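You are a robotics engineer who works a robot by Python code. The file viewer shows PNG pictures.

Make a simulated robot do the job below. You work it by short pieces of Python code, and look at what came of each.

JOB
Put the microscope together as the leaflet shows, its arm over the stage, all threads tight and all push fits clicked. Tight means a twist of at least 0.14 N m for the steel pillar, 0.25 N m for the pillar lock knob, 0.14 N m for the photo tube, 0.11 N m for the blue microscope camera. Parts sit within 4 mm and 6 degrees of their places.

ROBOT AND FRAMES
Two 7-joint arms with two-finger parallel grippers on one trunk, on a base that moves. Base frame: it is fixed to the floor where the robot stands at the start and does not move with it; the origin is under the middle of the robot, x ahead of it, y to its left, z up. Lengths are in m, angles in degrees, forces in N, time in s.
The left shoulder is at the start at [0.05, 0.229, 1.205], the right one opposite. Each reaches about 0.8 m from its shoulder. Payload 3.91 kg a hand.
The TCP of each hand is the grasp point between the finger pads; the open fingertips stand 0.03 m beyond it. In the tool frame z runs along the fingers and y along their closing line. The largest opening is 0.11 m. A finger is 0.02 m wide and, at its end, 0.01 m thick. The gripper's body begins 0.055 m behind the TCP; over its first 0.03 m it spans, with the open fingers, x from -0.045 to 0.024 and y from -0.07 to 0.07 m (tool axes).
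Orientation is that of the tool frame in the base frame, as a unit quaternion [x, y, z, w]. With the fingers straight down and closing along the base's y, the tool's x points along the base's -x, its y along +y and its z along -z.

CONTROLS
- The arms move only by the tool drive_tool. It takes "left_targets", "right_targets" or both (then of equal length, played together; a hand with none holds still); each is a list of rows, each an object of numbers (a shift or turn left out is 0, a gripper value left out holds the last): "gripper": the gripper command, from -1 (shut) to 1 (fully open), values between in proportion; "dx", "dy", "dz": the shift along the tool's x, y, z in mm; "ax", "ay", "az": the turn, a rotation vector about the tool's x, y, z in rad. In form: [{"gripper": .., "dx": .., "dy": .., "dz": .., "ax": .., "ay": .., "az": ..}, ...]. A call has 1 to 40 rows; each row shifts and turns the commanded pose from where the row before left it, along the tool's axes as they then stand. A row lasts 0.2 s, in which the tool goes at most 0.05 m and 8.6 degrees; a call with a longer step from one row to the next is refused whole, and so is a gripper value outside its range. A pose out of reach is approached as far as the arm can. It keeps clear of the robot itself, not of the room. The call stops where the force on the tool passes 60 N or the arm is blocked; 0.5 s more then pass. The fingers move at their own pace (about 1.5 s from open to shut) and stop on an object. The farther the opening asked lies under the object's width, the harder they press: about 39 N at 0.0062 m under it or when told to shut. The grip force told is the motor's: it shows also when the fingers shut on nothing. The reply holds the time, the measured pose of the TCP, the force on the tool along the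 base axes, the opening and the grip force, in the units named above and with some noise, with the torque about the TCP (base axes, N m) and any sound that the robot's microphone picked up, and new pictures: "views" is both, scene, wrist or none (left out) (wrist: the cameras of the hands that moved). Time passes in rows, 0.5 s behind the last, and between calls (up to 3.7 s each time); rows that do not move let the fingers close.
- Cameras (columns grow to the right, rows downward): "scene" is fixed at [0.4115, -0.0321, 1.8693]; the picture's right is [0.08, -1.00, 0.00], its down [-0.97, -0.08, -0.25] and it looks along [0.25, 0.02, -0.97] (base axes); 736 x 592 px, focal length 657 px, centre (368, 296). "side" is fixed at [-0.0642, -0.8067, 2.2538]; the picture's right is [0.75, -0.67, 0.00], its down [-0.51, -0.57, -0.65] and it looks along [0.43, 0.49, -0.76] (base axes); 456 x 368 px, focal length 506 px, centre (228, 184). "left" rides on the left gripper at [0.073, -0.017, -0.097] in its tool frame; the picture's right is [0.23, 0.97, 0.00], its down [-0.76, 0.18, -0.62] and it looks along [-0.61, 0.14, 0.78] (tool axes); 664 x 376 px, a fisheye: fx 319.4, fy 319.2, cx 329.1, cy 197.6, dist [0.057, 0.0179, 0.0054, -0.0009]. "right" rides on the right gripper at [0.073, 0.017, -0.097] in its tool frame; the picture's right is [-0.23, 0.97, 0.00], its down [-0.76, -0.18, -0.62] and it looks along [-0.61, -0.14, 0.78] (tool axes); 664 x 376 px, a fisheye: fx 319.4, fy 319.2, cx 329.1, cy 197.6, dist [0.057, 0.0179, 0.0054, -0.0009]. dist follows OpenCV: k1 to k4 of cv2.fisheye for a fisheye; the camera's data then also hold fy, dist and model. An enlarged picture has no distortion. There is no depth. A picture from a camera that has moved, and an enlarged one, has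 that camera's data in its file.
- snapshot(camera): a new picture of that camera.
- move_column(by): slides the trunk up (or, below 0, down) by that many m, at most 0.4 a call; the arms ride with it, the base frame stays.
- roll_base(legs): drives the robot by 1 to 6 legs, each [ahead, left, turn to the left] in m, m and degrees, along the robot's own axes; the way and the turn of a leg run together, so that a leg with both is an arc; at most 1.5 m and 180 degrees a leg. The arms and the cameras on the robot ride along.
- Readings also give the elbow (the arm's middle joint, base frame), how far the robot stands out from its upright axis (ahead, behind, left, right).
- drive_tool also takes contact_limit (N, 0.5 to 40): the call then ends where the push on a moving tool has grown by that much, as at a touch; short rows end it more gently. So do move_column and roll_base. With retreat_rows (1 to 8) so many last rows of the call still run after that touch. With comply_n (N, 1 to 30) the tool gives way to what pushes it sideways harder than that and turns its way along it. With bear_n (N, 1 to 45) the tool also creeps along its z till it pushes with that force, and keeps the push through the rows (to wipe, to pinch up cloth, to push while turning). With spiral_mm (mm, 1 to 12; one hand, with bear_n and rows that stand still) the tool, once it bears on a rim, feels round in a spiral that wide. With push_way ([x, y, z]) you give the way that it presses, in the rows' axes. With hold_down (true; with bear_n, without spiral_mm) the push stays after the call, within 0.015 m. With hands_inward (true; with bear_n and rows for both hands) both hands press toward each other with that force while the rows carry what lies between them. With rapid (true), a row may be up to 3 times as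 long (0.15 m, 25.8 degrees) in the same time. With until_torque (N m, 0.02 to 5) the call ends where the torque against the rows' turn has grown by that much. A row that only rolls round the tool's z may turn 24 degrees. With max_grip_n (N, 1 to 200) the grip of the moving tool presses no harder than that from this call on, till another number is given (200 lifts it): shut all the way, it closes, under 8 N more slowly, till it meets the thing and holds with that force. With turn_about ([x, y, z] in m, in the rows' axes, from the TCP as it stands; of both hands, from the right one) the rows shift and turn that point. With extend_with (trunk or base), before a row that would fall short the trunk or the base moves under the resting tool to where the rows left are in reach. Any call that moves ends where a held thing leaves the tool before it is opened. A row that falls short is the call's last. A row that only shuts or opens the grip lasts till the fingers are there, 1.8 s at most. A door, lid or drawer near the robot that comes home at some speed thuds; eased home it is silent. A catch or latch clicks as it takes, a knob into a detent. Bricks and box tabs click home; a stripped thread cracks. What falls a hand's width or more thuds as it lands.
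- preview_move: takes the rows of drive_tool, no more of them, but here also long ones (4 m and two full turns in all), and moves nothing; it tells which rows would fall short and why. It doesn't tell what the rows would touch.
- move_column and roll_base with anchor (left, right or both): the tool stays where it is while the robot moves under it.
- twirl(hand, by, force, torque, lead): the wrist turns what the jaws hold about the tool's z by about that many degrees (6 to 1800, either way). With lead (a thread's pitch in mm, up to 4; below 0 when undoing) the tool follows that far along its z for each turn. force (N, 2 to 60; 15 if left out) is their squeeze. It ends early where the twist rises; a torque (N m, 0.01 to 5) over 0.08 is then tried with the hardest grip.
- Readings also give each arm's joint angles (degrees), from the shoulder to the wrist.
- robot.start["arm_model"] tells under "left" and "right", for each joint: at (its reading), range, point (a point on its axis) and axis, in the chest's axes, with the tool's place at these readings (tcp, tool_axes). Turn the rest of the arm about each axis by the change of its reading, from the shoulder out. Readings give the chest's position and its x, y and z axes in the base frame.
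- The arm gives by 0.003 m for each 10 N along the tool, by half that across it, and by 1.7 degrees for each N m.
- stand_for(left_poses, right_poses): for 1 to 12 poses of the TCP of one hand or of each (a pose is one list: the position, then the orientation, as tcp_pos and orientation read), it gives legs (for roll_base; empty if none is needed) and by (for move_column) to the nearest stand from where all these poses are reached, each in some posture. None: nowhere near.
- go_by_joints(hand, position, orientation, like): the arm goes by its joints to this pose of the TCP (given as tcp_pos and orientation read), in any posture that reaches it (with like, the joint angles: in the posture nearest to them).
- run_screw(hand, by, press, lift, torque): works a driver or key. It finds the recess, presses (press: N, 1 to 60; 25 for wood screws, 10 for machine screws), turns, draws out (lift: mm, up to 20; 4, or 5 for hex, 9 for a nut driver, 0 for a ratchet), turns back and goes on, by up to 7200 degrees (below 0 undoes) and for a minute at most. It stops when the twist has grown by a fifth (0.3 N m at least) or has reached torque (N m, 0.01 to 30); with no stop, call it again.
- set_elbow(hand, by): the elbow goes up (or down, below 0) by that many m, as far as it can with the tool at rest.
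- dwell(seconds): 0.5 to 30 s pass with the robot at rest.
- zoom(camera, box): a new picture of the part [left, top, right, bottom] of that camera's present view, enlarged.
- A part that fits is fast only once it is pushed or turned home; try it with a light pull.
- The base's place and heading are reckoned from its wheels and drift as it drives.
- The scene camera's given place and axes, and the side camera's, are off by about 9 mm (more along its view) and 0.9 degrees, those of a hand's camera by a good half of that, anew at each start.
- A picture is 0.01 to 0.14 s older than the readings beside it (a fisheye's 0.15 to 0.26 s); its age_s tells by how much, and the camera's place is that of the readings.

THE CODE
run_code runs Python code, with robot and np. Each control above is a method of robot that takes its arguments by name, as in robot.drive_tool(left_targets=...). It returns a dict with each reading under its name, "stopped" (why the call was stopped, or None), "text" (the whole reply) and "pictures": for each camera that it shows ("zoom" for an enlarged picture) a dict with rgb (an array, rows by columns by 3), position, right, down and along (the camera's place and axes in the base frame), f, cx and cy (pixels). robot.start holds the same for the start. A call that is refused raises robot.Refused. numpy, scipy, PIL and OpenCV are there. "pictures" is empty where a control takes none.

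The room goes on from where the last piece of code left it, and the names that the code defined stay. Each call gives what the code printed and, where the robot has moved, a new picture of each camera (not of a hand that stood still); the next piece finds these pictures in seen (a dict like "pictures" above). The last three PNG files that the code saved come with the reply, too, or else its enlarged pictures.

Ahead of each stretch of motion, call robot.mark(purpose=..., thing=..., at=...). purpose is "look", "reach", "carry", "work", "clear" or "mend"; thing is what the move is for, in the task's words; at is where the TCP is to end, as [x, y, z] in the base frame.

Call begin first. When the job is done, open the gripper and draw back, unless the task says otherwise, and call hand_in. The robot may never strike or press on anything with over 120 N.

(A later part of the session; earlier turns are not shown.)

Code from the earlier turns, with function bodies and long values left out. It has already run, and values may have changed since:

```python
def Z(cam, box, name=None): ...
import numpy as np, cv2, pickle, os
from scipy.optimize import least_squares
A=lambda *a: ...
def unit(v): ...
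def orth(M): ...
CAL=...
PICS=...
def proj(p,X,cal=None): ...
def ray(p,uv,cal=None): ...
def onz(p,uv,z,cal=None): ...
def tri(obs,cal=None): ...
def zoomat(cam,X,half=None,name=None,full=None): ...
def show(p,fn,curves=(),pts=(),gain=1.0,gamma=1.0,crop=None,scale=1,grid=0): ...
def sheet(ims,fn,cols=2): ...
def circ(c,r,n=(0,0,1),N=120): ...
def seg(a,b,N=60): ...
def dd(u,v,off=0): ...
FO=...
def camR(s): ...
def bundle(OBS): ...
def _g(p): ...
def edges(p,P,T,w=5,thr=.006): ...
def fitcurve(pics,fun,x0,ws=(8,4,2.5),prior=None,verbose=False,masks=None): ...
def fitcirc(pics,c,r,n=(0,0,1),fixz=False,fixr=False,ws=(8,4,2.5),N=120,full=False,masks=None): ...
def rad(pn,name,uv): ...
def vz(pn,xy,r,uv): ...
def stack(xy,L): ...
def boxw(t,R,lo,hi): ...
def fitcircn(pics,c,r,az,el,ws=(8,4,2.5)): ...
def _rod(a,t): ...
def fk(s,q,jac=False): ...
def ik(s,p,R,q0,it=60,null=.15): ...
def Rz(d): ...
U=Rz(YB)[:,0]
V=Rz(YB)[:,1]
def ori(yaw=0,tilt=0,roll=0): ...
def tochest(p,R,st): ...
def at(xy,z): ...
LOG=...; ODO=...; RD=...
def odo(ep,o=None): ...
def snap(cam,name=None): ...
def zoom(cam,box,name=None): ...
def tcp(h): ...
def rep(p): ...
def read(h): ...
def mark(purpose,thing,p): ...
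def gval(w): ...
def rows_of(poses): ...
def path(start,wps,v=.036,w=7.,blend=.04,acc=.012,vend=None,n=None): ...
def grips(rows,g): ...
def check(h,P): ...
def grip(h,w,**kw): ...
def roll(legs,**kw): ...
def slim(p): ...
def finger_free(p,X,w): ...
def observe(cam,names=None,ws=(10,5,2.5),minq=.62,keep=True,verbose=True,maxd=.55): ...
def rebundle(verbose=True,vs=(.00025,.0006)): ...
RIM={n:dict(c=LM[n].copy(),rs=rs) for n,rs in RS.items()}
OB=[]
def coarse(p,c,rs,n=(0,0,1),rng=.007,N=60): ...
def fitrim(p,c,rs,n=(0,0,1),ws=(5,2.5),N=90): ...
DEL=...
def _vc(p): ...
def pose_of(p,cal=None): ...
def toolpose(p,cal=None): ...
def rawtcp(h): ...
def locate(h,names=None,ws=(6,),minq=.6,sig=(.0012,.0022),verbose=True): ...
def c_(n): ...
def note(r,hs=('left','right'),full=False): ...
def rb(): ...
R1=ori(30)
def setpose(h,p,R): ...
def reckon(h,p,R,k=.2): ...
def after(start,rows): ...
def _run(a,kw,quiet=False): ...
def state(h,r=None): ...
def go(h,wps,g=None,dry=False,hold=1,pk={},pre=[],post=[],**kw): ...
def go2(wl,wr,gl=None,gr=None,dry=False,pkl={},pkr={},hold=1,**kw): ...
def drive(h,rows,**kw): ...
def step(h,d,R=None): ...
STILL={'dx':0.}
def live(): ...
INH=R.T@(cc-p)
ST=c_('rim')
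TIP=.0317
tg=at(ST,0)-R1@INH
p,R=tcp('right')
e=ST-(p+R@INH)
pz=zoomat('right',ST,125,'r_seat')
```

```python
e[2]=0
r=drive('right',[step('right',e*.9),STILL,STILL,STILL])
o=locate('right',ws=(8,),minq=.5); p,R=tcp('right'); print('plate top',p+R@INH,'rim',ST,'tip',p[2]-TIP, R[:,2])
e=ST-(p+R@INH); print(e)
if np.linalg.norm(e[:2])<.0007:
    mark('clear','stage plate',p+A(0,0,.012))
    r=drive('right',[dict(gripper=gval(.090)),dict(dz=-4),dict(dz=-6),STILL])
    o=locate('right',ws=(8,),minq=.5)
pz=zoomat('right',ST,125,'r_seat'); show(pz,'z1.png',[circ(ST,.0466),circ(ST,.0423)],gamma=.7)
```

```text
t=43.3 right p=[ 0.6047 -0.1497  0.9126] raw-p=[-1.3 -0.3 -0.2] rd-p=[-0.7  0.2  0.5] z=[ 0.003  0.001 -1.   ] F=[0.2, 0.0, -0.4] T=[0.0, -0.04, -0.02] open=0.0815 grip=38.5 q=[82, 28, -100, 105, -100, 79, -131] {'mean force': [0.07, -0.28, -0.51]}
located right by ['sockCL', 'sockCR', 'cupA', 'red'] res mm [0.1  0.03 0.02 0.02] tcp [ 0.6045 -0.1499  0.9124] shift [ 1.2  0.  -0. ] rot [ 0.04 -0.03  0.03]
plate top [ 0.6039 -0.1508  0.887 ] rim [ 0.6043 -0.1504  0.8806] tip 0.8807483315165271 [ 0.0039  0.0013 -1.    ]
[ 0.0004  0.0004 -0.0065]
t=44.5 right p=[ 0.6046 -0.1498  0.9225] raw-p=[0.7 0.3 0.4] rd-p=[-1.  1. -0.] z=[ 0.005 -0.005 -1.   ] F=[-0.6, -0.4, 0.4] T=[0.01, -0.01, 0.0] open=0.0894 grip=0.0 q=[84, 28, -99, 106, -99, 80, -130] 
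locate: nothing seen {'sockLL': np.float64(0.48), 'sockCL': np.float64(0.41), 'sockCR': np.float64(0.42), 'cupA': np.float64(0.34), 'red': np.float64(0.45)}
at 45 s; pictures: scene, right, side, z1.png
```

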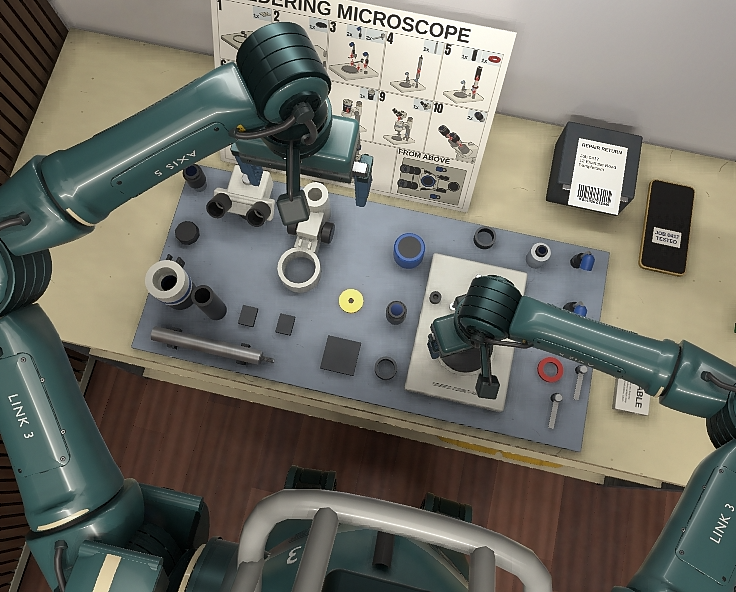

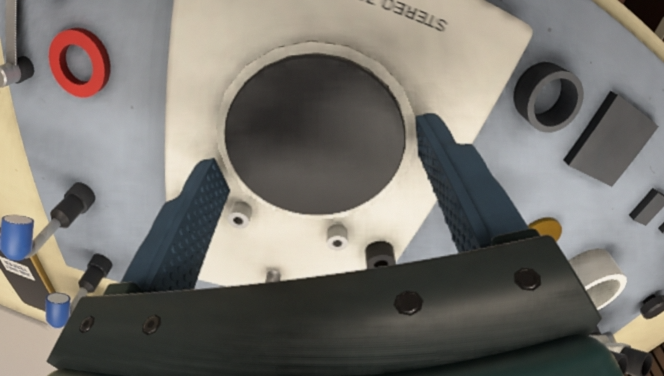

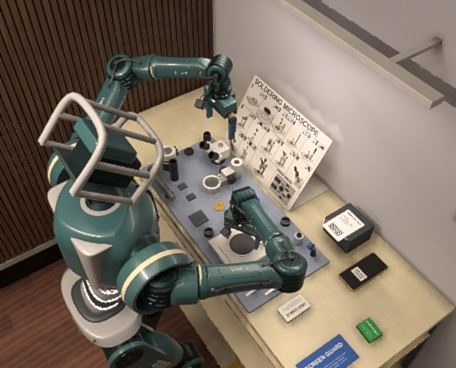

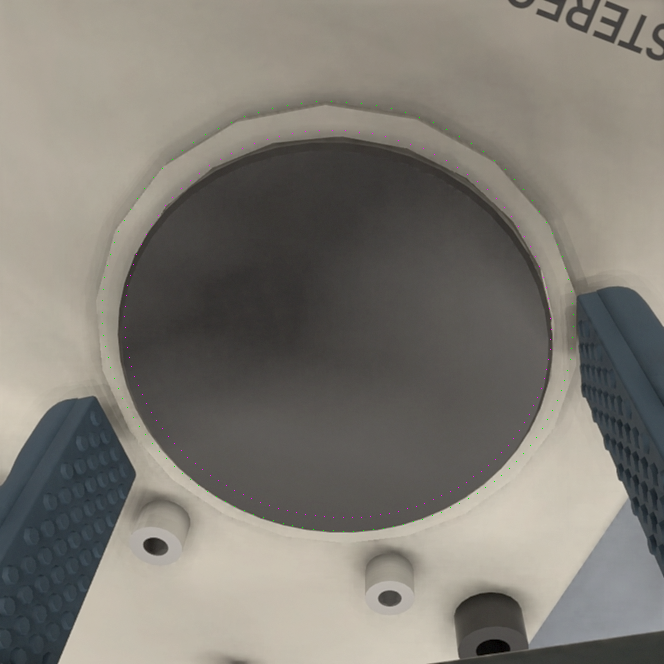

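```python
lib9=r'''
def _fitrim0(p,c,rs,n=(0,0,1),ws=(10,5,2.5),N=90):
    c=A(c); n=unit(n); a=unit(np.cross(n,[0,1,0]) if abs(n[1])<.9 else np.cross(n,[1,0,0])); b=np.cross(n,a); t=pose_of(p)[0]
    def fun(x):
        cc=c+a*x[0]+b*x[1]; cc=cc+unit(cc-t)*x[2]
        Ps=[circ(cc,r,n,N) for r in rs]; return np.concatenate(Ps),np.concatenate([np.roll(P,-1,0) for P in Ps])
    x,med,k,E=fitcurve([p],fun,[0,0,0],ws,lambda x:x/A(.05,.05,.0015))
    i,e,nn=E[0]; cc=c+a*x[0]+b*x[1]
    if len(i)<5: return cc,0,9
    P,_=fun(x); rr=((proj(p,P[i])-e)*nn).sum(1); tol=max(1.2,.00013*p['f']/np.linalg.norm(c-t)); good=np.abs(rr)<tol
    return cc,good.sum()/(N*len(rs)),med
'''
open('lib9.py','w').write(lib9); exec(lib9)
o=locate('right',ws=(8,),minq=.5)
pz=zoomat('right',ST,115,'r_seat'); zoomat('side',ST,38,'d_seat')
def fitdisc(pics,c,r,ws=(6,4,2.5),fixr=True):
    def fun(x):
        P=circ(x[:3],r if fixr else x[5],(x[3],x[4],1),160); return P,np.roll(P,-1,0)
    x0=np.r_[c,0,0,r]; x,m,k,E=fitcurve(pics,fun,x0,ws,lambda x:(x-x0)/A(.05,.05,.05,.5,.5,.05)); return x[:3],np.degrees(x[3:5]),x[5],m,k
for z in(.8836,.8848): print(fitdisc(['r_seat','d_seat'],at(ST,z),.0413))
cv=[circ(ST,.0466),circ(at(ST,.8836),.0413)]
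show('r_seat','z1.png',cv,gamma=.6,scale=1.5); show('d_seat','z2.png',cv,gamma=.6,scale=2)
```

```text
located right by ['sockLL', 'sockCL', 'sockCR', 'cupA', 'red'] res mm [0.03 0.02 0.03 0.02 0.02] tcp [ 0.6044 -0.1498  0.9193] shift [-0.9 -0.3 -3.6] rot [-0.03  0.03  0.08]
(array([ 0.6032, -0.1509,  0.8845]), array([-0.0389, -0.034 ]), np.float64(0.0413), 0.26898314528989065, 321)
(array([ 0.6027, -0.1508,  0.8842]), array([-1.3385,  0.1001]), np.float64(0.0413), 0.5371577112183352, 324)
at 45 s; pictures: z1.png, z2.png
```

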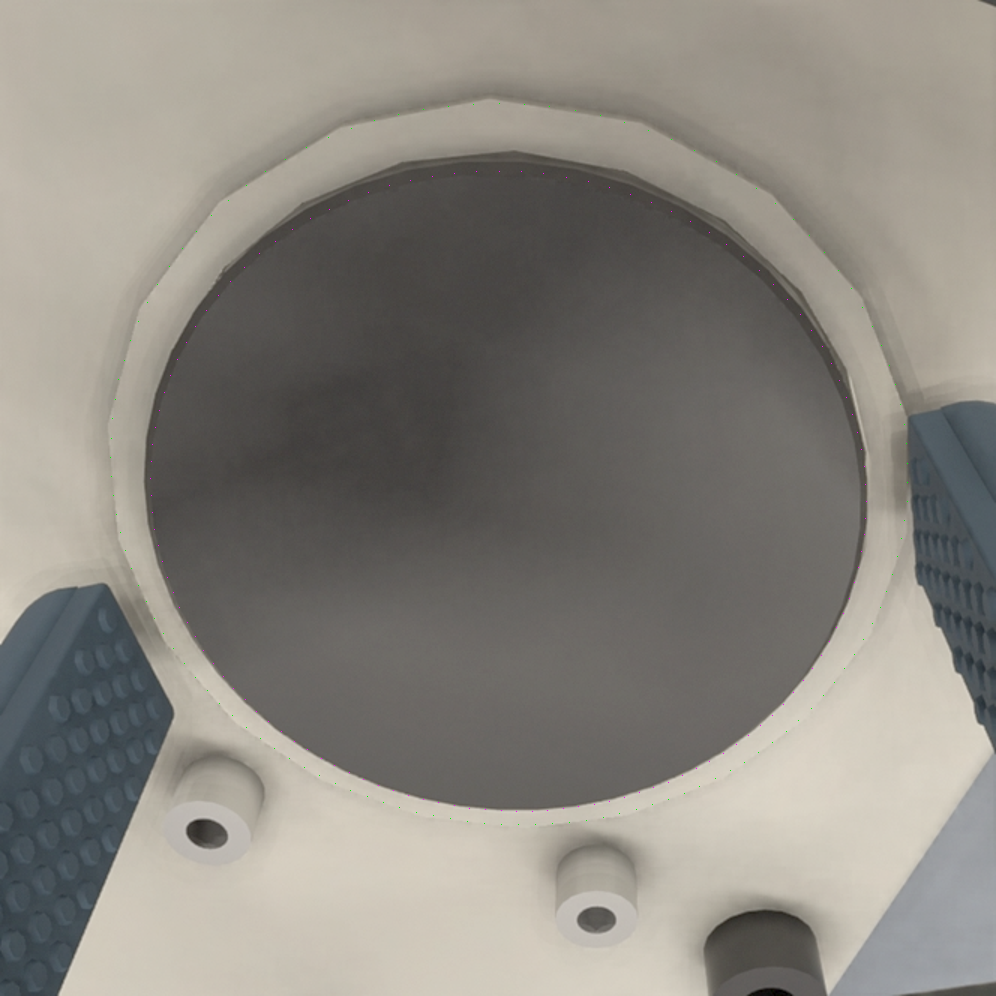

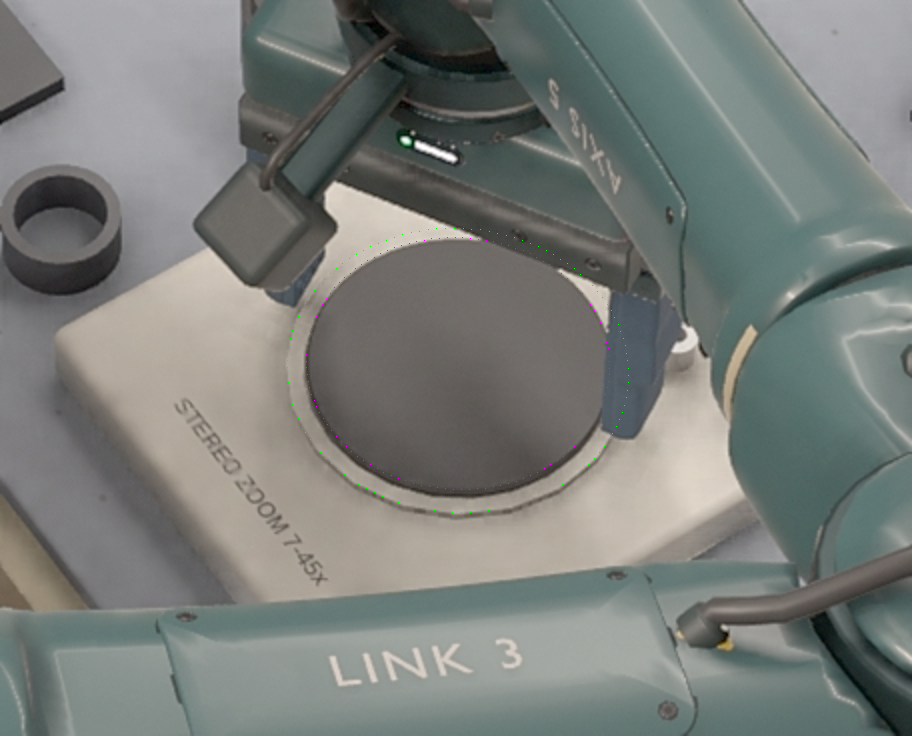

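```python
setpose('right',A(.6045,-.1499,.9224),rawtcp('right')[1])
mark('work','stage plate',at(ST,.9153))
r=drive('right',[dict(gripper=gval(.024)),dict(dz=3.),dict(dz=3.),dict(dz=2.5),dict(dz=2.),dict(dz=1.5)]+[STILL]*4)
o=locate('right',ws=(8,),minq=.5); p,R=tcp('right'); print('tip z',p[2]-TIP)
W=lambda *v: p+R@A(*v)
w=RD['right_opening']/2
pz=zoomat('right',W(0,0,.022),55,'f_r24')
cv=[np.r_[seg(W(-.0094,sg*w,.0294),W(.0094,sg*w,.0294)),seg(W(.0094,sg*w,.0294),W(.0094,sg*(w+.01),.0294)),seg(W(.0094,sg*w,.0294),W(.0094,sg*w,0))] for sg in(-1,1)]
show(pz,'z1.png',cv,gamma=.6,grid=100,scale=1.5)
```

```text
t=47.5 right p=[ 0.6034 -0.1502  0.9166] raw-p=[ 0. -0.  0.] rd-p=[-0.6  1.1 -0.9] z=[ 0.002 -0.001 -1.   ] F=[-1.1, -2.1, 11.8] T=[0.03, 0.14, 0.05] open=0.0237 grip=0.0 q=[83, 28, -100, 105, -100, 79, -131] {'mean force': [-0.96, -2.03, 9.88]}
located right by ['sockLR', 'cupA', 'red'] res mm [0.15 0.03 0.01] tcp [ 0.6045 -0.1501  0.9153] shift [ 1.1  0.1 -1.3] rot [-0.03 -0.02  0.02]
tip z 0.8835645850651
at 48 s; pictures: scene, right, side, z1.png
```

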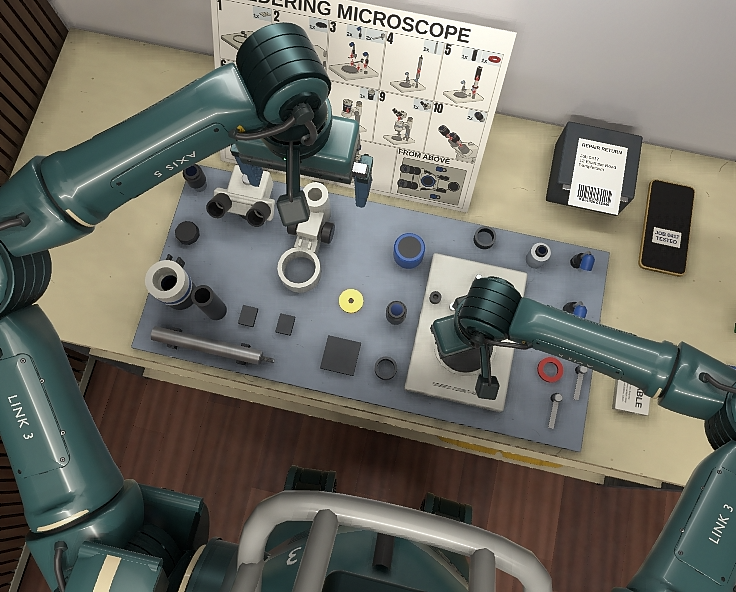

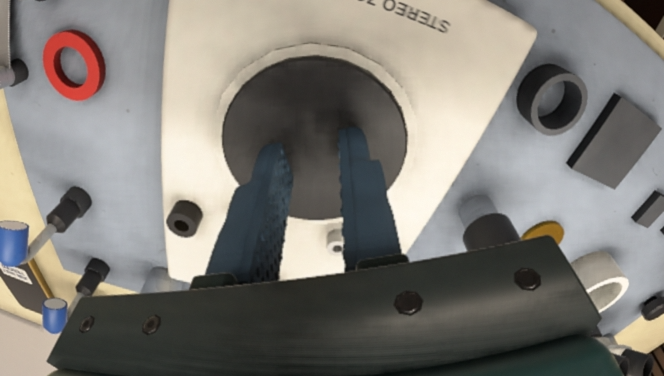

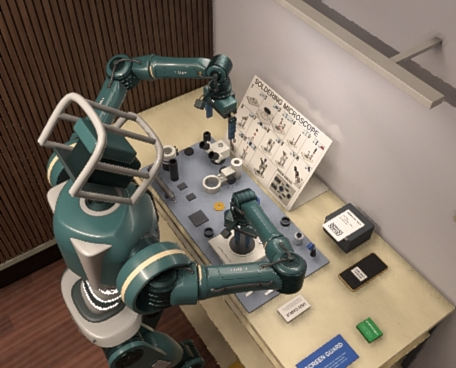

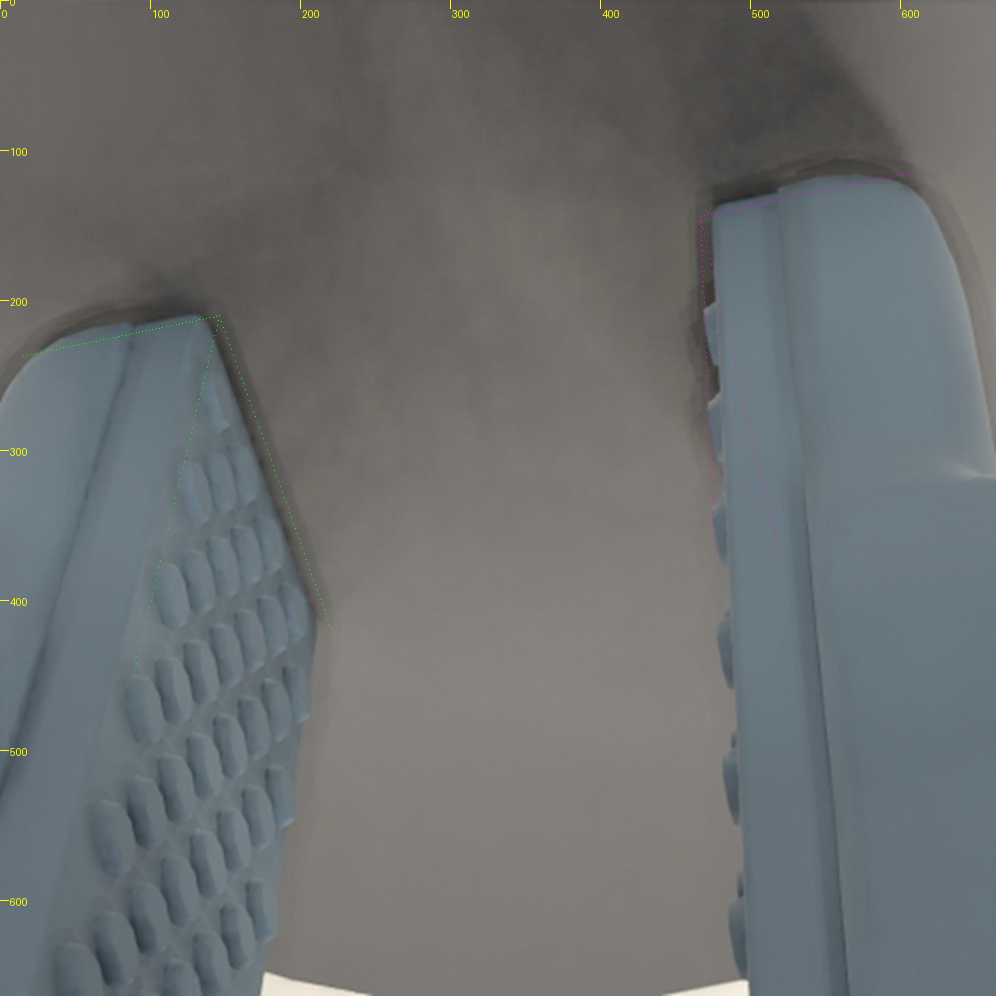

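```python
FO={s:[(n,uv,sx,sy,.1102) for n,uv,sx,sy in [x[:4] for x in FO[s]]] for s in FO}
FO['right']+=[('f_r24',(136.7,210.7),1,-1,.0237),('f_r24',(210.7,414.7),-1,-1,.0237),('f_r24',(475.3,136.7),1,1,.0237)]
src=open('lib5b.py').read()
src=src.replace("for n,uv,sx,sy in FO[s]:","for n,uv,sx,sy,op in FO[s]:").replace("A(sx*fg[0],sy*.055,fg[1]),cal)-uv)/4","A(sx*fg[0],sy*(op/2+fg[1]),.0298),cal)-uv)/2").replace("(fg[1]-.03)/.001","(fg[1]-.0007)/.0005").replace(",.0095,.03,",",.0095,.0007,").replace("vs=(.00025,.0007)","vs=(.0007,.0012)")
open('lib5b.py','w').write(src); exec(src)
LOOSE={2:3,3:2,**{v:2.5 for v in range(4,len(LOG))}}
oldz=c_('sockLL'); pc=tcp('right')[0]
s=rb(); print(s.fun[-32:-2].round(1))
print('shift',c_('sockLL')-oldz, 'tip now',tcp('right')[0][2]-c_('rim')[2]-.003)
for v,d in VERR.items(): print(v,(d[:3]*1000).round(1),np.degrees(d[3:]).round(2))
for n,L in RIM.items(): print(n,L['c'])
```

```text
cost 41.9 n 169 rms 0.31 finger [0.0094 0.0003] mean shift mm [-0.0532  0.0096  0.3296]
  scene [ 0.39 -0.46 -0.53] [-5.32  5.63 11.52] +- [1.72 2.03 1.14]
  side [0.31 0.48 0.06] [ 2.3   1.11 12.06] +- [3.17 3.28 2.07]
  left [ 0.09  0.42 -0.02] [ 0.68 -3.44 -1.49] +- [0.28 0.3  1.  ]
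  right [ 0.24  0.09 -0.35] [ 6.14 -1.22  6.31] +- [0.25 0.27 1.02]
  odo [array([-1.52,  0.76,  0.18])] view errs mm 3.207162490134684 deg 0.21697747115185048 sd of points [1.01 0.82 1.01]
[-0.   0.  -0.2 -0.1 -0.1 -1.1 -0.6  0.4  0.4  0.7  0.1 -0.3 -1.4 -0.2 -1.2 -1.2  0.6  0.1  0.4 -0.4  2.1 -0.4  2.4  2.  -3.3  2.8 -0.6 -0.8  0.3  0.5]
shift [-0.0001  0.      0.0004] tip now 0.031705663300630516
('left', 0) [ 0.7  0.1 -0.1] [-0.    0.02 -0.02]
('left', 1) [ 0.5  0.4 -0.8] [-0.   -0.01  0.02]
('right', 0) [-0.1 -0.1  0.5] [-0.01  0.    0.03]
('right', 1) [-0.5  0.1 -0.3] [ 0.01  0.01 -0.07]
('right', 2) [-1.2 -0.7  1.7] [-0.   -0.13  0.22]
('right', 3) [0.5 0.5 1.4] [ 0.    0.05 -0.02]
('right', 4) [-0.2  0.1 -1.1] [ 0.02  0.02 -0.04]
('right', 5) [ 0.8  0.3 -0.3] [ 0.   -0.    0.02]
('right', 7) [-0.8  0.2 -1.3] [ 0.02  0.01 -0.02]
('right', 8) [ 0.3 -0.1  0.4] [-0.01  0.01 -0.04]
('right', 9) [-0.8 -0.7 -0.6] [ 0.01  0.01 -0.01]
('right', 10) [-0.5 -1.3 -1.1] [ 0.01 -0.05  0.03]
('right', 11) [-1.2 -0.3 -0.1] [ 0.   -0.01  0.07]
('right', 12) [ 1.1 -0.1 -0.4] [-0.    0.02 -0.08]
('right', 13) [ 0.2 -0.9  0.5] [ 0.   -0.02 -0.05]
('right', 14) [1.1 0.2 0.4] [-0.03  0.04  0.03]
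('right', 15) [-1.   0.  -3.2] [ 0.02  0.02 -0.05]
('right', 16) [ 1.   0.3 -0.9] [-0.01 -0.01 -0.01]
stud [ 0.7082 -0.165   0.8941]
sockLL [ 0.6726 -0.1014  0.8897]
sockLR [ 0.6566 -0.2164  0.8897]
sockCL [ 0.6606 -0.13    0.8877]
sockCR [ 0.6529 -0.1855  0.8876]
washer [0.662  0.0278 0.8619]
epA [ 0.6411 -0.0436  0.9141]
epB [0.8358 0.2946 0.9141]
cupA [ 0.5604 -0.0348  0.874 ]
cupB [ 0.7831 -0.1751  0.874 ]
red [ 0.5811 -0.2843  0.8639]
clip1 [ 0.5379 -0.2927  0.8801]
clip2 [ 0.5834 -0.3294  0.8801]
armT [0.8052 0.0944 0.9332]
armR [0.7017 0.112  0.8881]
hstud [0.8236 0.2006 0.9326]
body [0.65   0.2958 0.9429]
sleeve [0.629  0.2363 0.9479]
ptube [ 0.7562 -0.2575  0.9044]
cam [ 0.7434 -0.0556  0.9041]
ptubeS [ 0.7562 -0.2576  0.8961]
tubeL [0.7664 0.2399 0.9376]
tubeR [0.7579 0.1785 0.9376]
plate [0.5798 0.0394 0.8702]
rim [ 0.6042 -0.1504  0.8809]
at 48 s; pictures: none, as the robot has not moved
```

```python
def fres(x,sides=('left','right')):
    cal={'left':np.r_[CAL['left'][:3],x[:3]],'right':np.r_[CAL['right'][:3],x[3:6]],'odo':ODO}; r=[]
    for s_ in sides:
        for n,uv,sx,sy,op in FO[s_]:
            t,R=toolpose(PICS[n],cal); r.append(proj(PICS[n],t+R@A(sx*x[6],sy*(op/2+x[7]),.0298),cal)-uv)
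    return np.concatenate(r)
o_=least_squares(fres,np.r_[CAL['left'][3:],CAL['right'][3:],.0094,.0005],x_scale=1e-3); print(o_.x*1000,o_.fun.round(1))
for s_,i in(('left',0),('right',3)): print(s_,'change in tool axes',camR(s_)@(o_.x[i:i+3]-CAL[s_][3:])*1000)
print(s.status,s.nfev)
for h in DEL: print(h,np.mean(DEL[h],0)*1000,np.std(DEL[h],0)*1000,len(DEL[h]))
```

```text
[ 0.6897 -3.2556 -3.2633  6.1489 -0.873   4.4468  9.5345  0.8917] [ 0.6 -1.9 -0.4  1.2  0.1  1.4 -0.4 -0.6 -0.3 -1.6 -0.3 -3.6  0.2 -0.5 -0.1 -1.6 -0.4 -0.7  0.5  3.7  0.3  3.3]
left change in tool axes [ 0.9363 -0.2062 -1.5004]
right change in tool axes [ 0.8631  0.2085 -1.6686]
0 25
left [-0.4402  0.4841  0.1094] [0.2622 0.3389 0.4056] 14
right [0.5803 0.6444 0.4146] [0.9486 0.7668 0.8486] 14
at 48 s; pictures: none, as the robot has not moved
```

```python
src=open('lib5b.py').read()
src=src.replace("s=least_squares(res,x0,x_scale=1e-3,loss='soft_l1',max_nfev=25)","s=least_squares(res,x0,method='lm',x_scale='jac',max_nfev=6*len(x0),diff_step=None)").replace("np.zeros(6*len(views))]","np.ravel([VC.get(v,np.zeros(6)) for v in views])]")
open('lib5b.py','w').write(src); exec(src)
import time; t0=time.time()
oldz=c_('sockLL')
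s=rb(); print(s.fun[-32:-2].round(1),s.status,s.nfev,time.time()-t0)
print('shift',c_('sockLL')-oldz, 'tip now',tcp('right')[0][2]-c_('rim')[2]-.003)
e=np.abs(s.fun[:2*len(OB)]); print(np.sort(e)[-10:])
for v,d in VERR.items(): print(v,(d[:3]*1000).round(1),np.degrees(d[3:]).round(2))
for n in('stud','sockLL','sockLR','sockCL','sockCR','clip1','clip2','red','rim','washer'): print(n,c_(n))
```

```text
cost 34.6 n 169 rms 0.2 finger [0.0095 0.0009] mean shift mm [-1.558  -0.2185  2.1207]
  scene [ 0.34 -0.47 -0.48] [-5.19  5.73  9.75] +- [1.58 1.76 0.68]
  side [0.31 0.48 0.12] [ 1.46  0.68 10.96] +- [2.88 3.16 1.81]
  left [0.11 0.38 0.03] [ 0.81 -3.18 -3.19] +- [0.25 0.25 0.38]
  right [ 0.26  0.07 -0.31] [ 6.16 -0.8   4.42] +- [0.2  0.2  0.39]
  odo [array([-1.91,  0.76,  0.19])] view errs mm 2.853873516401664 deg 0.3047622138285203 sd of points [0.77 0.75 0.51]
[-0.1  0.1 -0.2 -0.2  0.1 -0.8 -0.3  0.8  0.2  0.3 -0.  -0.5  0.  -0.6  0.1 -1.6 -0.1 -0.4 -0.1 -1.  -0.1 -0.3  0.4  1.9  0.1  1.6 -0.3  0.4 -0.   0.2] 2 4 7.514370679855347
shift [-0.0016 -0.0001  0.0021] tip now 0.02997682951507497
[0.454  0.4657 0.4721 0.474  0.5022 0.519  0.5452 0.5596 0.5665 0.833 ]
('left', 0) [0.5 0.1 0.3] [-0.01  0.03 -0.01]
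('left', 1) [ 0.4  0.2 -0.4] [-0.01 -0.01  0.02]
('right', 0) [-0.4 -0.2  0.7] [-0.01 -0.01  0.03]
('right', 1) [-0.7 -0.2 -0.2] [ 0.   -0.01 -0.07]
('right', 2) [-0.2 -0.2  2.6] [ 0.28 -0.24  0.3 ]
('right', 3) [0.4 0.4 1.7] [-0.03  0.07 -0.  ]
('right', 4) [-0.3  0.  -0.8] [-0.    0.03 -0.04]
('right', 5) [0.7 0.4 0.1] [0.04 0.   0.03]
('right', 7) [-1.   0.2 -0.9] [ 0.04  0.01 -0.02]
('right', 8) [ 0.1 -0.1  0.7] [-0.01  0.01 -0.04]
('right', 9) [-1.1 -0.7 -0.2] [ 0.01  0.02 -0.01]
('right', 10) [-0.8 -1.1 -0.7] [ 0.01 -0.08  0.04]
('right', 11) [-1.5 -0.2  0.2] [-0.02 -0.02  0.07]
('right', 12) [ 0.9 -0.1  0. ] [ 0.03  0.04 -0.07]
('right', 13) [-0.1 -0.9  0.8] [ 0.01 -0.03 -0.05]
('right', 14) [0.8 0.1 0.7] [-0.04  0.07  0.05]
('right', 15) [-1.2 -0.  -2.9] [ 0.03  0.03 -0.05]
('right', 16) [ 0.8  0.4 -0.6] [-0.01 -0.02 -0.01]
stud [ 0.7065 -0.1651  0.8962]
sockLL [ 0.6711 -0.1016  0.8917]
sockLR [ 0.655  -0.2165  0.8917]
sockCL [ 0.659  -0.1301  0.8897]
sockCR [ 0.6512 -0.1856  0.8897]
clip1 [ 0.5363 -0.2927  0.8822]
clip2 [ 0.5817 -0.3293  0.8822]
red [ 0.5794 -0.2843  0.8661]
rim [ 0.6026 -0.1505  0.883 ]
washer [0.6605 0.0276 0.8641]
at 48 s; pictures: none, as the robot has not moved
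```

```python
TIP=.030; MAT=c_('red')[2]-.005; B=c_('rim')[2]-.002; print(MAT,B)
RIM['plate']=dict(c=at(c_('rim'),B+.005),rs=[.0413],gone=True)
def unload(h,k=2.2,w=0):
    F=A(RD.get(h+'_mean force',RD[h+'_contact_force']) if (h+'_mean force') in LOG[-1] else RD[h+'_contact_force'])+A(0,0,w); d=tcp(h)[1].T@F/k
    return dict(dx=d[0],dy=d[1],dz=d[2])
def goff(h,wps,un=None,**kw):
    """go, from a pose under load: the first row only eases the load"""
    un=un or unload(h); p,R=tcp(h); setpose(h,p-R@A(un.get('dx',0),un.get('dy',0),un.get('dz',0))/1000,R)
    try: return go(h,wps,pre=[un],**kw)
    except Exception: setpose(h,p,R); raise
p,R=tcp('right'); C1=c_('clip1'); tg=at(C1,MAT+.0112+TIP)
mark('reach','stage clip',tg)
r=goff('right',[(p+A(0,0,.03),R),(tg+A(0,0,.035),ori(0)),(tg,ori(0))],hold=4,pk=dict(v=.03,acc=.009,vend=.004,blend=.025))
o=locate('right',ws=(8,),minq=.55); print(tcp('right')[0]-tg)
show(zoomat('right',C1,70),'z1.png',[circ(C1,.005)],gamma=.7)
```

```text
0.8610549672496318 0.8810092069932195
t=51.2 right p=[ 0.5363 -0.2929  0.9022] raw-p=[ 0.  -0.8 -0.1] rd-p=[-1.1  0.6  0.8] z=[-0.    -0.003 -1.   ] F=[-0.9, 0.4, 0.0] T=[0.0, 0.03, 0.01] open=0.024 grip=0.0 q=[80, 58, -102, 123, -106, 76, -113] {'mean force': [0.18, -0.35, -0.13]}
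located right by ['sockLL', 'clip1'] res mm [0.02 0.04] tcp [ 0.5362 -0.2938  0.9031] shift [-0.1 -0.2  0.9] rot [-0.02 -0.    0.07]
[-0.0001 -0.0012  0.0008]
at 51 s; pictures: scene, right, side, z1.png
```

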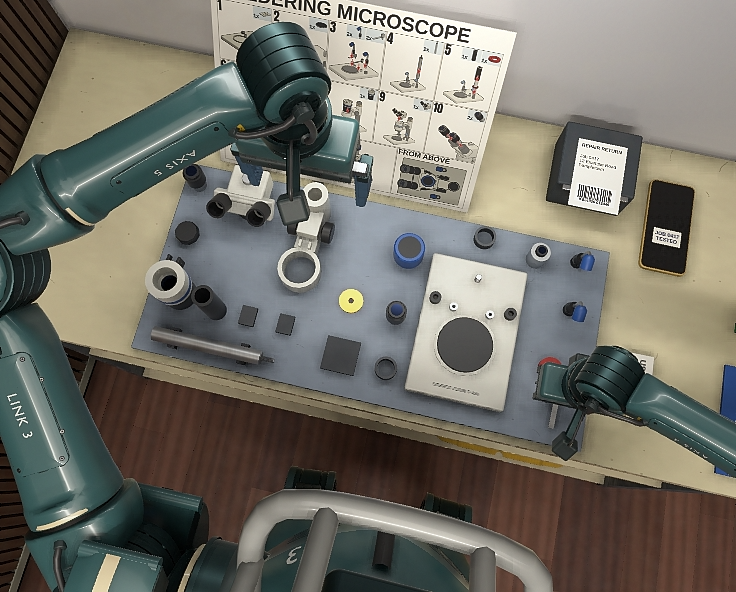

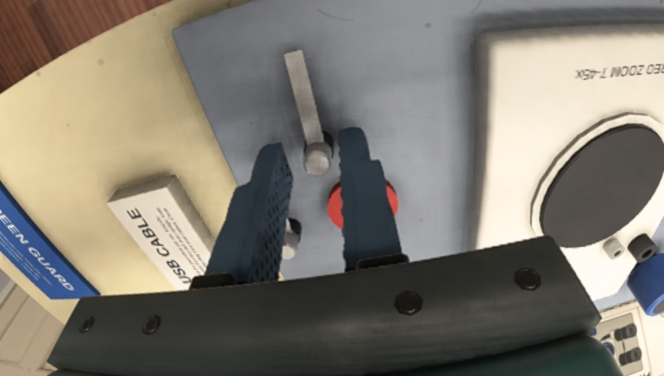

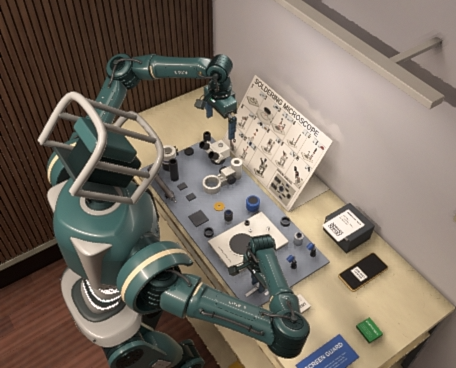

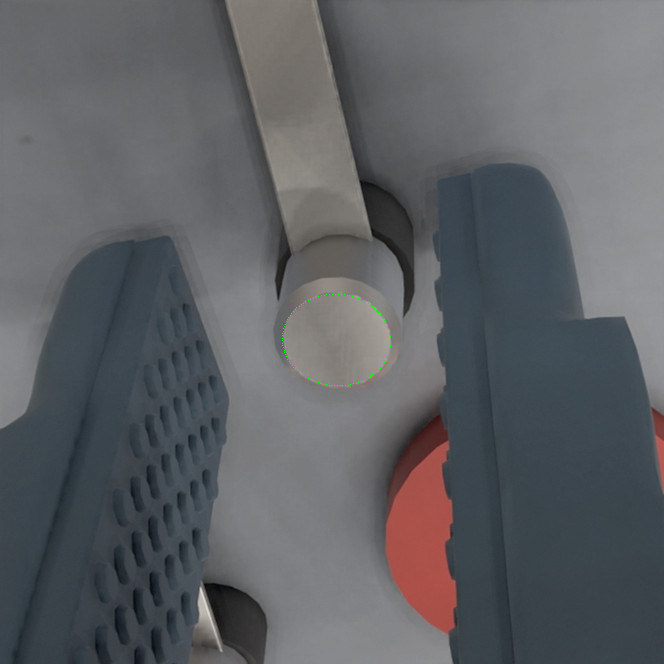

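```python
def shut(h,tg,R=None,**kw):
    e=A(tg)-tcp(h)[0]; rows=([step(h,e,R)] if np.linalg.norm(e)>.0005 else [])+[dict(gripper=-1.),STILL]
    return drive(h,rows,**kw)
def inhand(h,guess,rs,half=55,ws=(8,),n=None,name=None):
    """centre of a held rim in the tool frame, its depth along the tool kept"""
    p,R=tcp(h); X=p+R@A(guess); pz=zoomat(h,X,half,name); cc,q,m=fitrim(pz,X,rs,R[:,2] if n is None else R@n,ws=ws); return R.T@(cc-p),round(q,2),pz,cc
r=shut('right',tg); RIM['clip1']['gone']=True
p,R=tcp('right'); g0=R.T@(C1-p); INH,q,pz,cc=inhand('right',g0,[.005]); print(g0,INH,q)
SK=c_('sockCL'); R1=ori(0); seat=at(SK,SK[2]+.012)-R1@INH
mark('carry','stage clip',seat)
r=go('right',[(p+A(0,0,.045),R),(seat+A(0,0,.04),R1),(seat+A(0,0,.013),R1)],hold=4,pk=dict(v=.03,acc=.008,vend=.004,blend=.025))
o=locate('right',ws=(8,),minq=.55)
INH,q,pz,cc=inhand('right',INH,[.005]); print(INH,q,'knob top',cc,'socket',SK)
show(zoomat('right',SK,55),'z1.png',[circ(cc,.005),circ(SK,.0027),circ(SK,.006)],gamma=.7)
```

```text
t=52.1 right p=[ 0.5364 -0.2924  0.9021] raw-p=[ 0.5  1.1 -0.7] rd-p=[-0.9 -0.4  0.5] z=[-0.    -0.001 -1.   ] F=[1.4, 0.7, 0.4] T=[0.0, 0.01, 0.0] open=0.0106 grip=39.4 q=[80, 58, -102, 122, -106, 76, -112] {'mean force': [0.64, 0.53, 0.0]}
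[ 0.0001 -0.0003  0.0199] [ 0.0013 -0.0014  0.0199] 0.47
t=56.0 right p=[ 0.6605 -0.1286  0.9342] raw-p=[ 0.3  1.2 -1.4] rd-p=[-0.8  1.1 -1.1] z=[-0.003 -0.004 -1.   ] F=[-0.8, 0.9, -0.5] T=[-0.03, 0.03, 0.03] open=0.0106 grip=39.2 q=[84, 20, -96, 90, -96, 82, -108] {'mean force': [-0.05, 0.04, -0.3]}
located right by ['sockLR', 'sockCR', 'washer', 'epA', 'red', 'cam'] res mm [0.06 0.02 0.06 0.16 0.01 0.07] tcp [ 0.6608 -0.1288  0.9336] shift [-0.  -1.4  0.8] rot [0.02 0.   0.05]
[ 0.0012 -0.0014  0.0199] 0.52 knob top [ 0.6594 -0.1301  0.9138] socket [ 0.659  -0.1301  0.8897]
at 56 s; pictures: scene, right, side, z1.png
```

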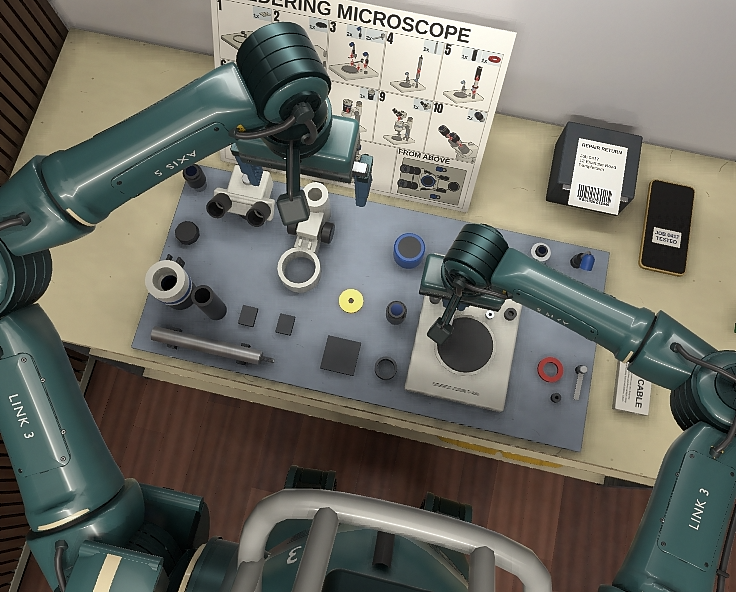

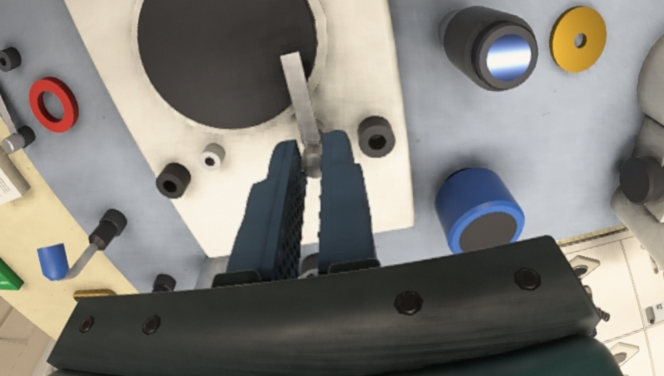

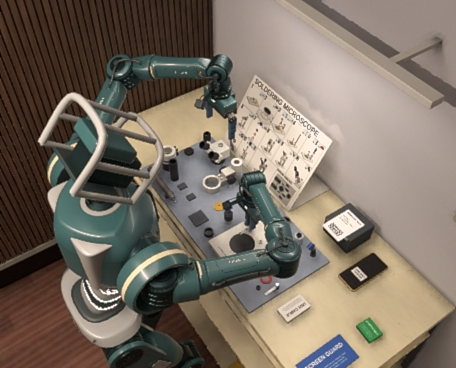

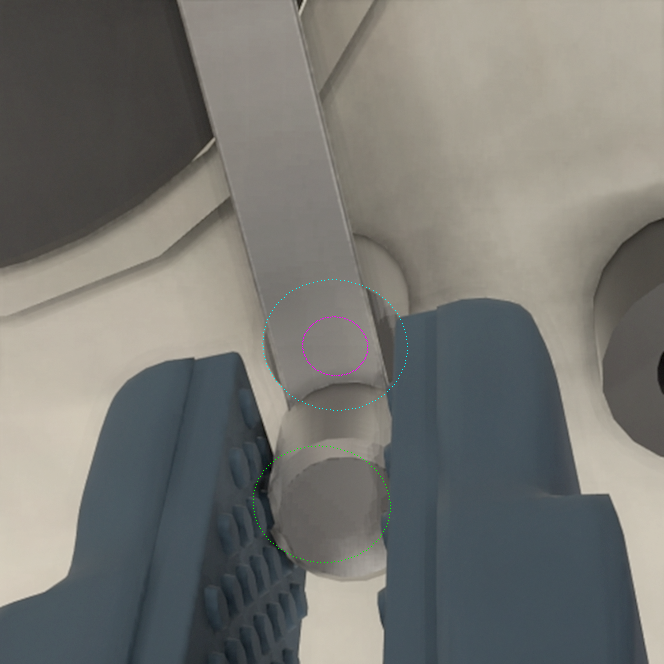

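```python
INH=A(.0001,0,.0199); p,R=tcp('right'); seat=at(SK,SK[2]+.012)-R1@INH
pz=zoomat('right',p+R@INH,28); show(pz,'z2.png',[circ(p+R@INH,.005),circ(p+R@INH-A(0,0,.001),.006),circ(p+R@INH-A(0,0,.012),.006)],gamma=.7)
e=seat-p; print(e)
rows=[step('right',A(e[0],e[1],-.001),R1),STILL,STILL]+[dict(dz=2.)]*7
r=drive('right',rows+[STILL]*3,contact_limit=5)
o=locate('right',ws=(8,),minq=.55); print('from seat',(tcp('right')[0]-seat)*1000)
show(zoomat('right',SK,55),'z1.png',[circ(SK,.006)],gamma=.7)
```

```text
[-0.0017 -0.0014 -0.012 ]
   STOP: stopped in row 7 (right hand): the force on the tool changed by as much as was asked; the commanded pose now lies on the row's line, as far along as the tool got {}
t=57.9 right p=[ 0.6586 -0.1313  0.9307] raw-p=[0. 0. 0.] rd-p=[-0.7  2.   0.7] z=[ 0.003  0.001 -1.   ] F=[0.2, 0.5, 0.3] T=[0.0, 0.07, 0.02] open=0.0106 grip=39.3 q=[83, 21, -96, 91, -96, 82, -108] 
located right by ['sockLR', 'sockCR', 'washer', 'epA', 'red', 'cam'] res mm [0.02 0.09 0.07 0.14 0.01 0.13] tcp [ 0.6585 -0.1306  0.9311] shift [-0.   0.7  0.4] rot [0.02 0.05 0.1 ]
from seat [-0.5798 -0.4223  9.4526]
at 58 s; pictures: scene, side, z2.png, z1.png
```

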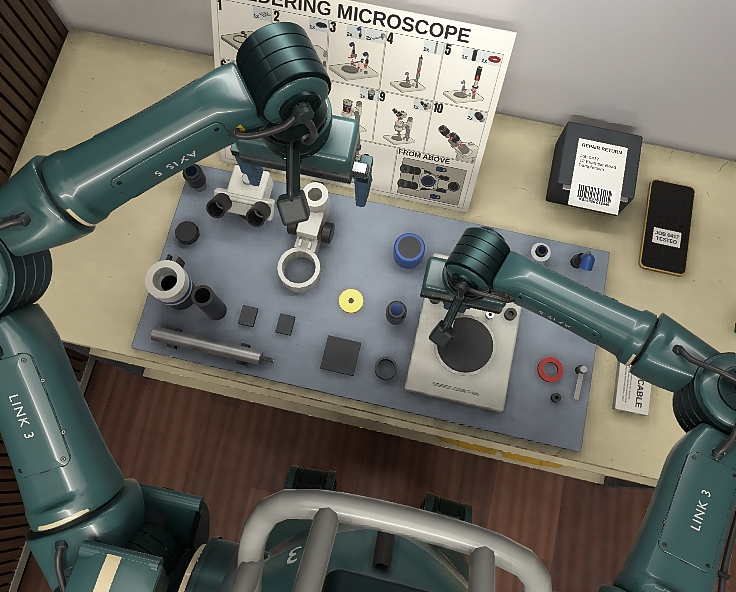

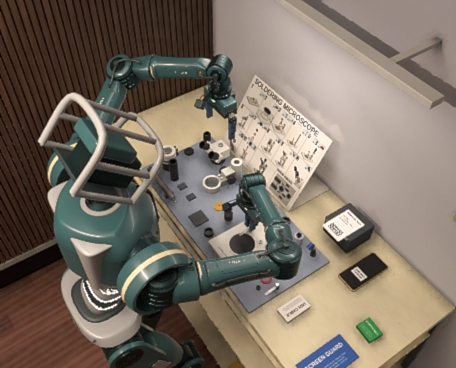

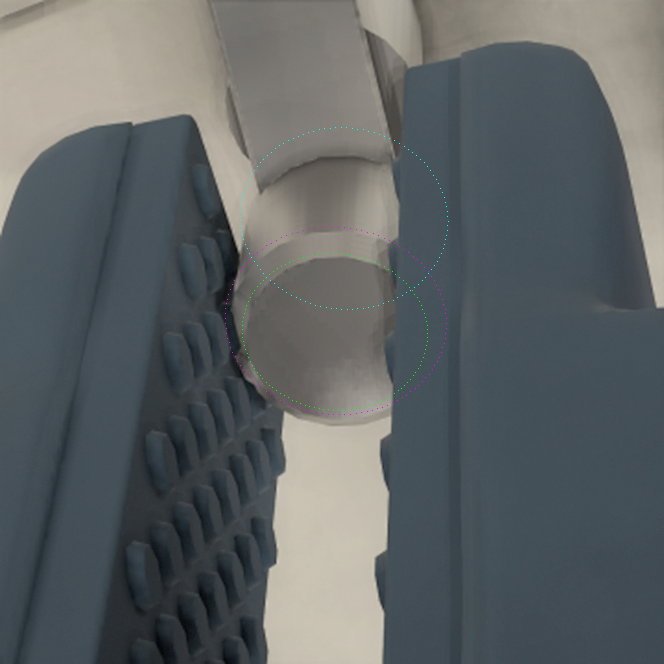

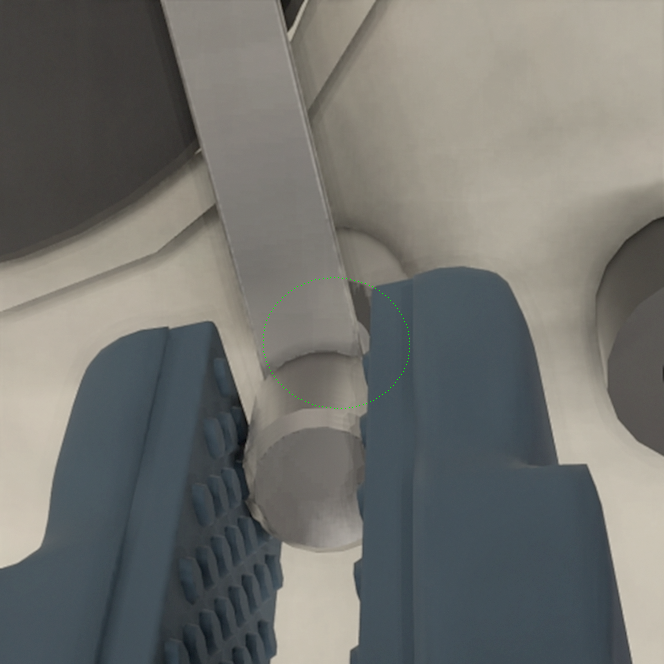

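```python
mark('work','stage clip',seat)
e=seat-tcp('right')[0]; e[2]=.0002
r=drive('right',[step('right',e),STILL,STILL])
r=drive('right',[STILL]*4,bear_n=18,spiral_mm=2)
print(r['text'].split('\n')[-4:])
o=locate('right',ws=(8,),minq=.55); print('from seat',(tcp('right')[0]-seat)*1000)
p,R=tcp('right'); show(zoomat('right',SK,55),'z1.png',[circ(SK,.006),circ(p+R@INH,.005)],gamma=.7)
```

```text
t=58.5 right p=[ 0.6593 -0.1301  0.9315] raw-p=[0.8 0.4 0.7] rd-p=[-1.3 -0.2 -0.3] z=[ 0.001  0.001 -1.   ] F=[0.5, -0.3, 0.4] T=[-0.02, 0.04, -0.01] open=0.0106 grip=38.5 q=[83, 21, -96, 91, -96, 82, -108] {'mean force': [-0.74, -0.27, 0.47]}
   STOP: stopped in row 4 (right hand): it sank and bears again, or is held from two sides; the commanded pose is now the measured one {'the right tool went since the first touch': [-0.0012, 0.0004, -0.0095], 'heard': 'snap'}
t=71.8 right p=[ 0.6579 -0.1288  0.9208] raw-p=[0. 0. 0.] rd-p=[-1.  -0.7 -0.2] z=[ 0.008  0.001 -1.   ] F=[-1.8, -1.4, 2.4] T=[-0.04, 0.06, 0.0] open=0.0106 grip=39.0 q=[82, 21, -97, 91, -98, 81, -109] {'mean force': [-0.47, -0.46, 7.88]}
['chest axes: [[0.9919, -0.1269, 0.0006], [0.1269, 0.9919, 0.0001], [-0.0006, -0.0001, 1.0]]', 'heard: snap', 'stops so far: 1', 'stopped in row 4 (right hand): it sank and bears again, or is held from two sides; the commanded pose is now the measured one']
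located right by ['sockLR', 'sockCR', 'washer', 'epA', 'red'] res mm [0.08 0.04 0.05 0.08 0.01] tcp [ 0.6582 -0.1302  0.9215] shift [ 0.3 -1.4  0.8] rot [-0.04  0.02  0.08]
from seat [-0.9212 -0.0626 -0.1237]
at 72 s; pictures: scene, right, side, z1.png
```

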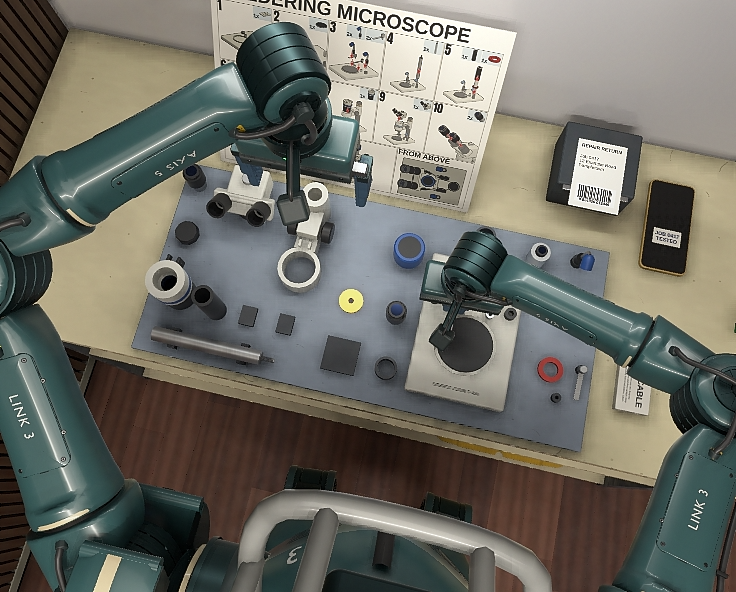

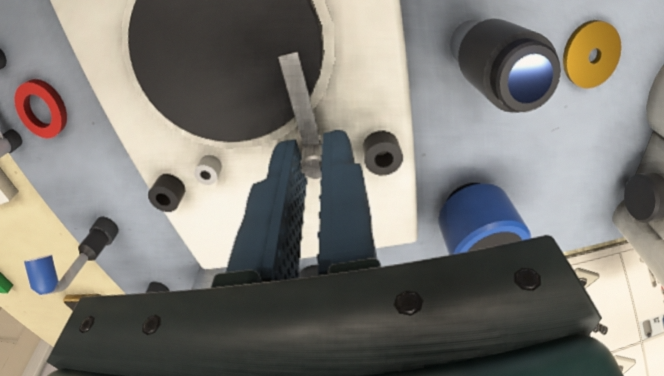

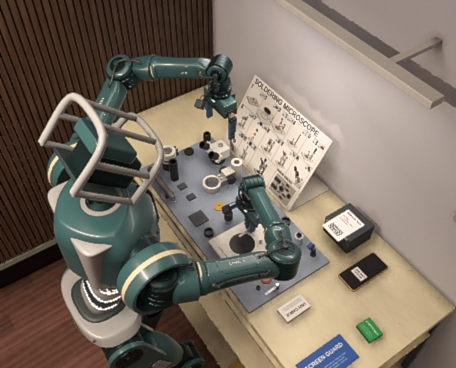

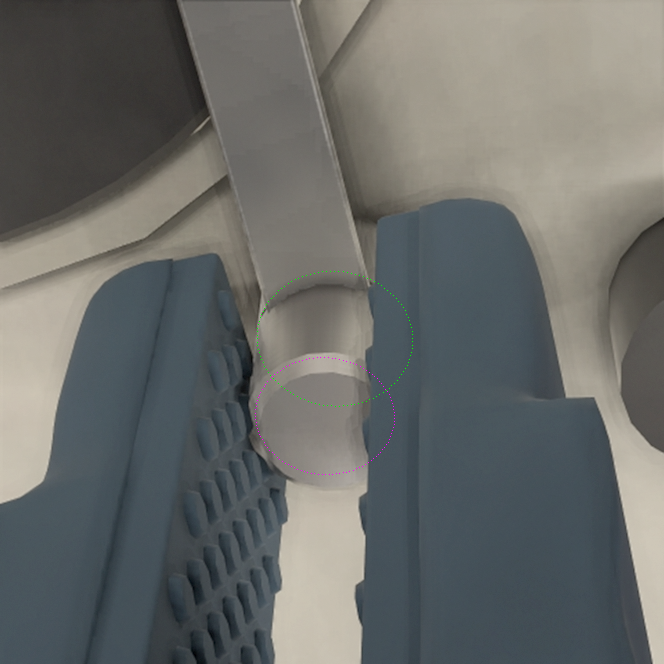

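```python
r=drive('right',[dict(dz=-1.5),dict(dz=-1.2),STILL,STILL])
o=locate('right',ws=(6,),minq=.55); print('from seat',(tcp('right')[0]-seat)*1000)
pz=zoomat('right',SK-.03*U,55,'r_bl1')
tipc=at(SK-.0453*U,B+.006); cv=[np.r_[seg(tipc+.0037*V,tipc-.0037*V),seg(tipc+.0037*V,at(SK-.006*U+.0037*V,B+.012)),seg(tipc-.0037*V,at(SK-.006*U-.0037*V,B+.012))]]
show(pz,'z1.png',cv,gamma=.7,grid=100)
```

```text
STOP: None {'heard': 'pop'}
t=72.6 right p=[ 0.6581 -0.1302  0.9241] raw-p=[-0.3 -0.1 -0.3] rd-p=[0.2 0.9 0.1] z=[ 0.007 -0.001 -1.   ] F=[-2.0, -0.3, -1.3] T=[-0.01, 0.06, -0.02] open=0.0106 grip=38.8 q=[82, 21, -96, 91, -98, 81, -109] {'mean force': [-1.11, -0.53, -0.78]}
located right by ['sockLR', 'sockCR', 'washer', 'epA', 'red'] res mm [0.1  0.02 0.02 0.07 0.03] tcp [ 0.6587 -0.1301  0.9227] shift [ 0.9  0.2 -1.1] rot [ 0.11 -0.03 -0.02]
from seat [-0.429   0.0922  1.0329]
at 73 s; pictures: scene, side, z1.png
```

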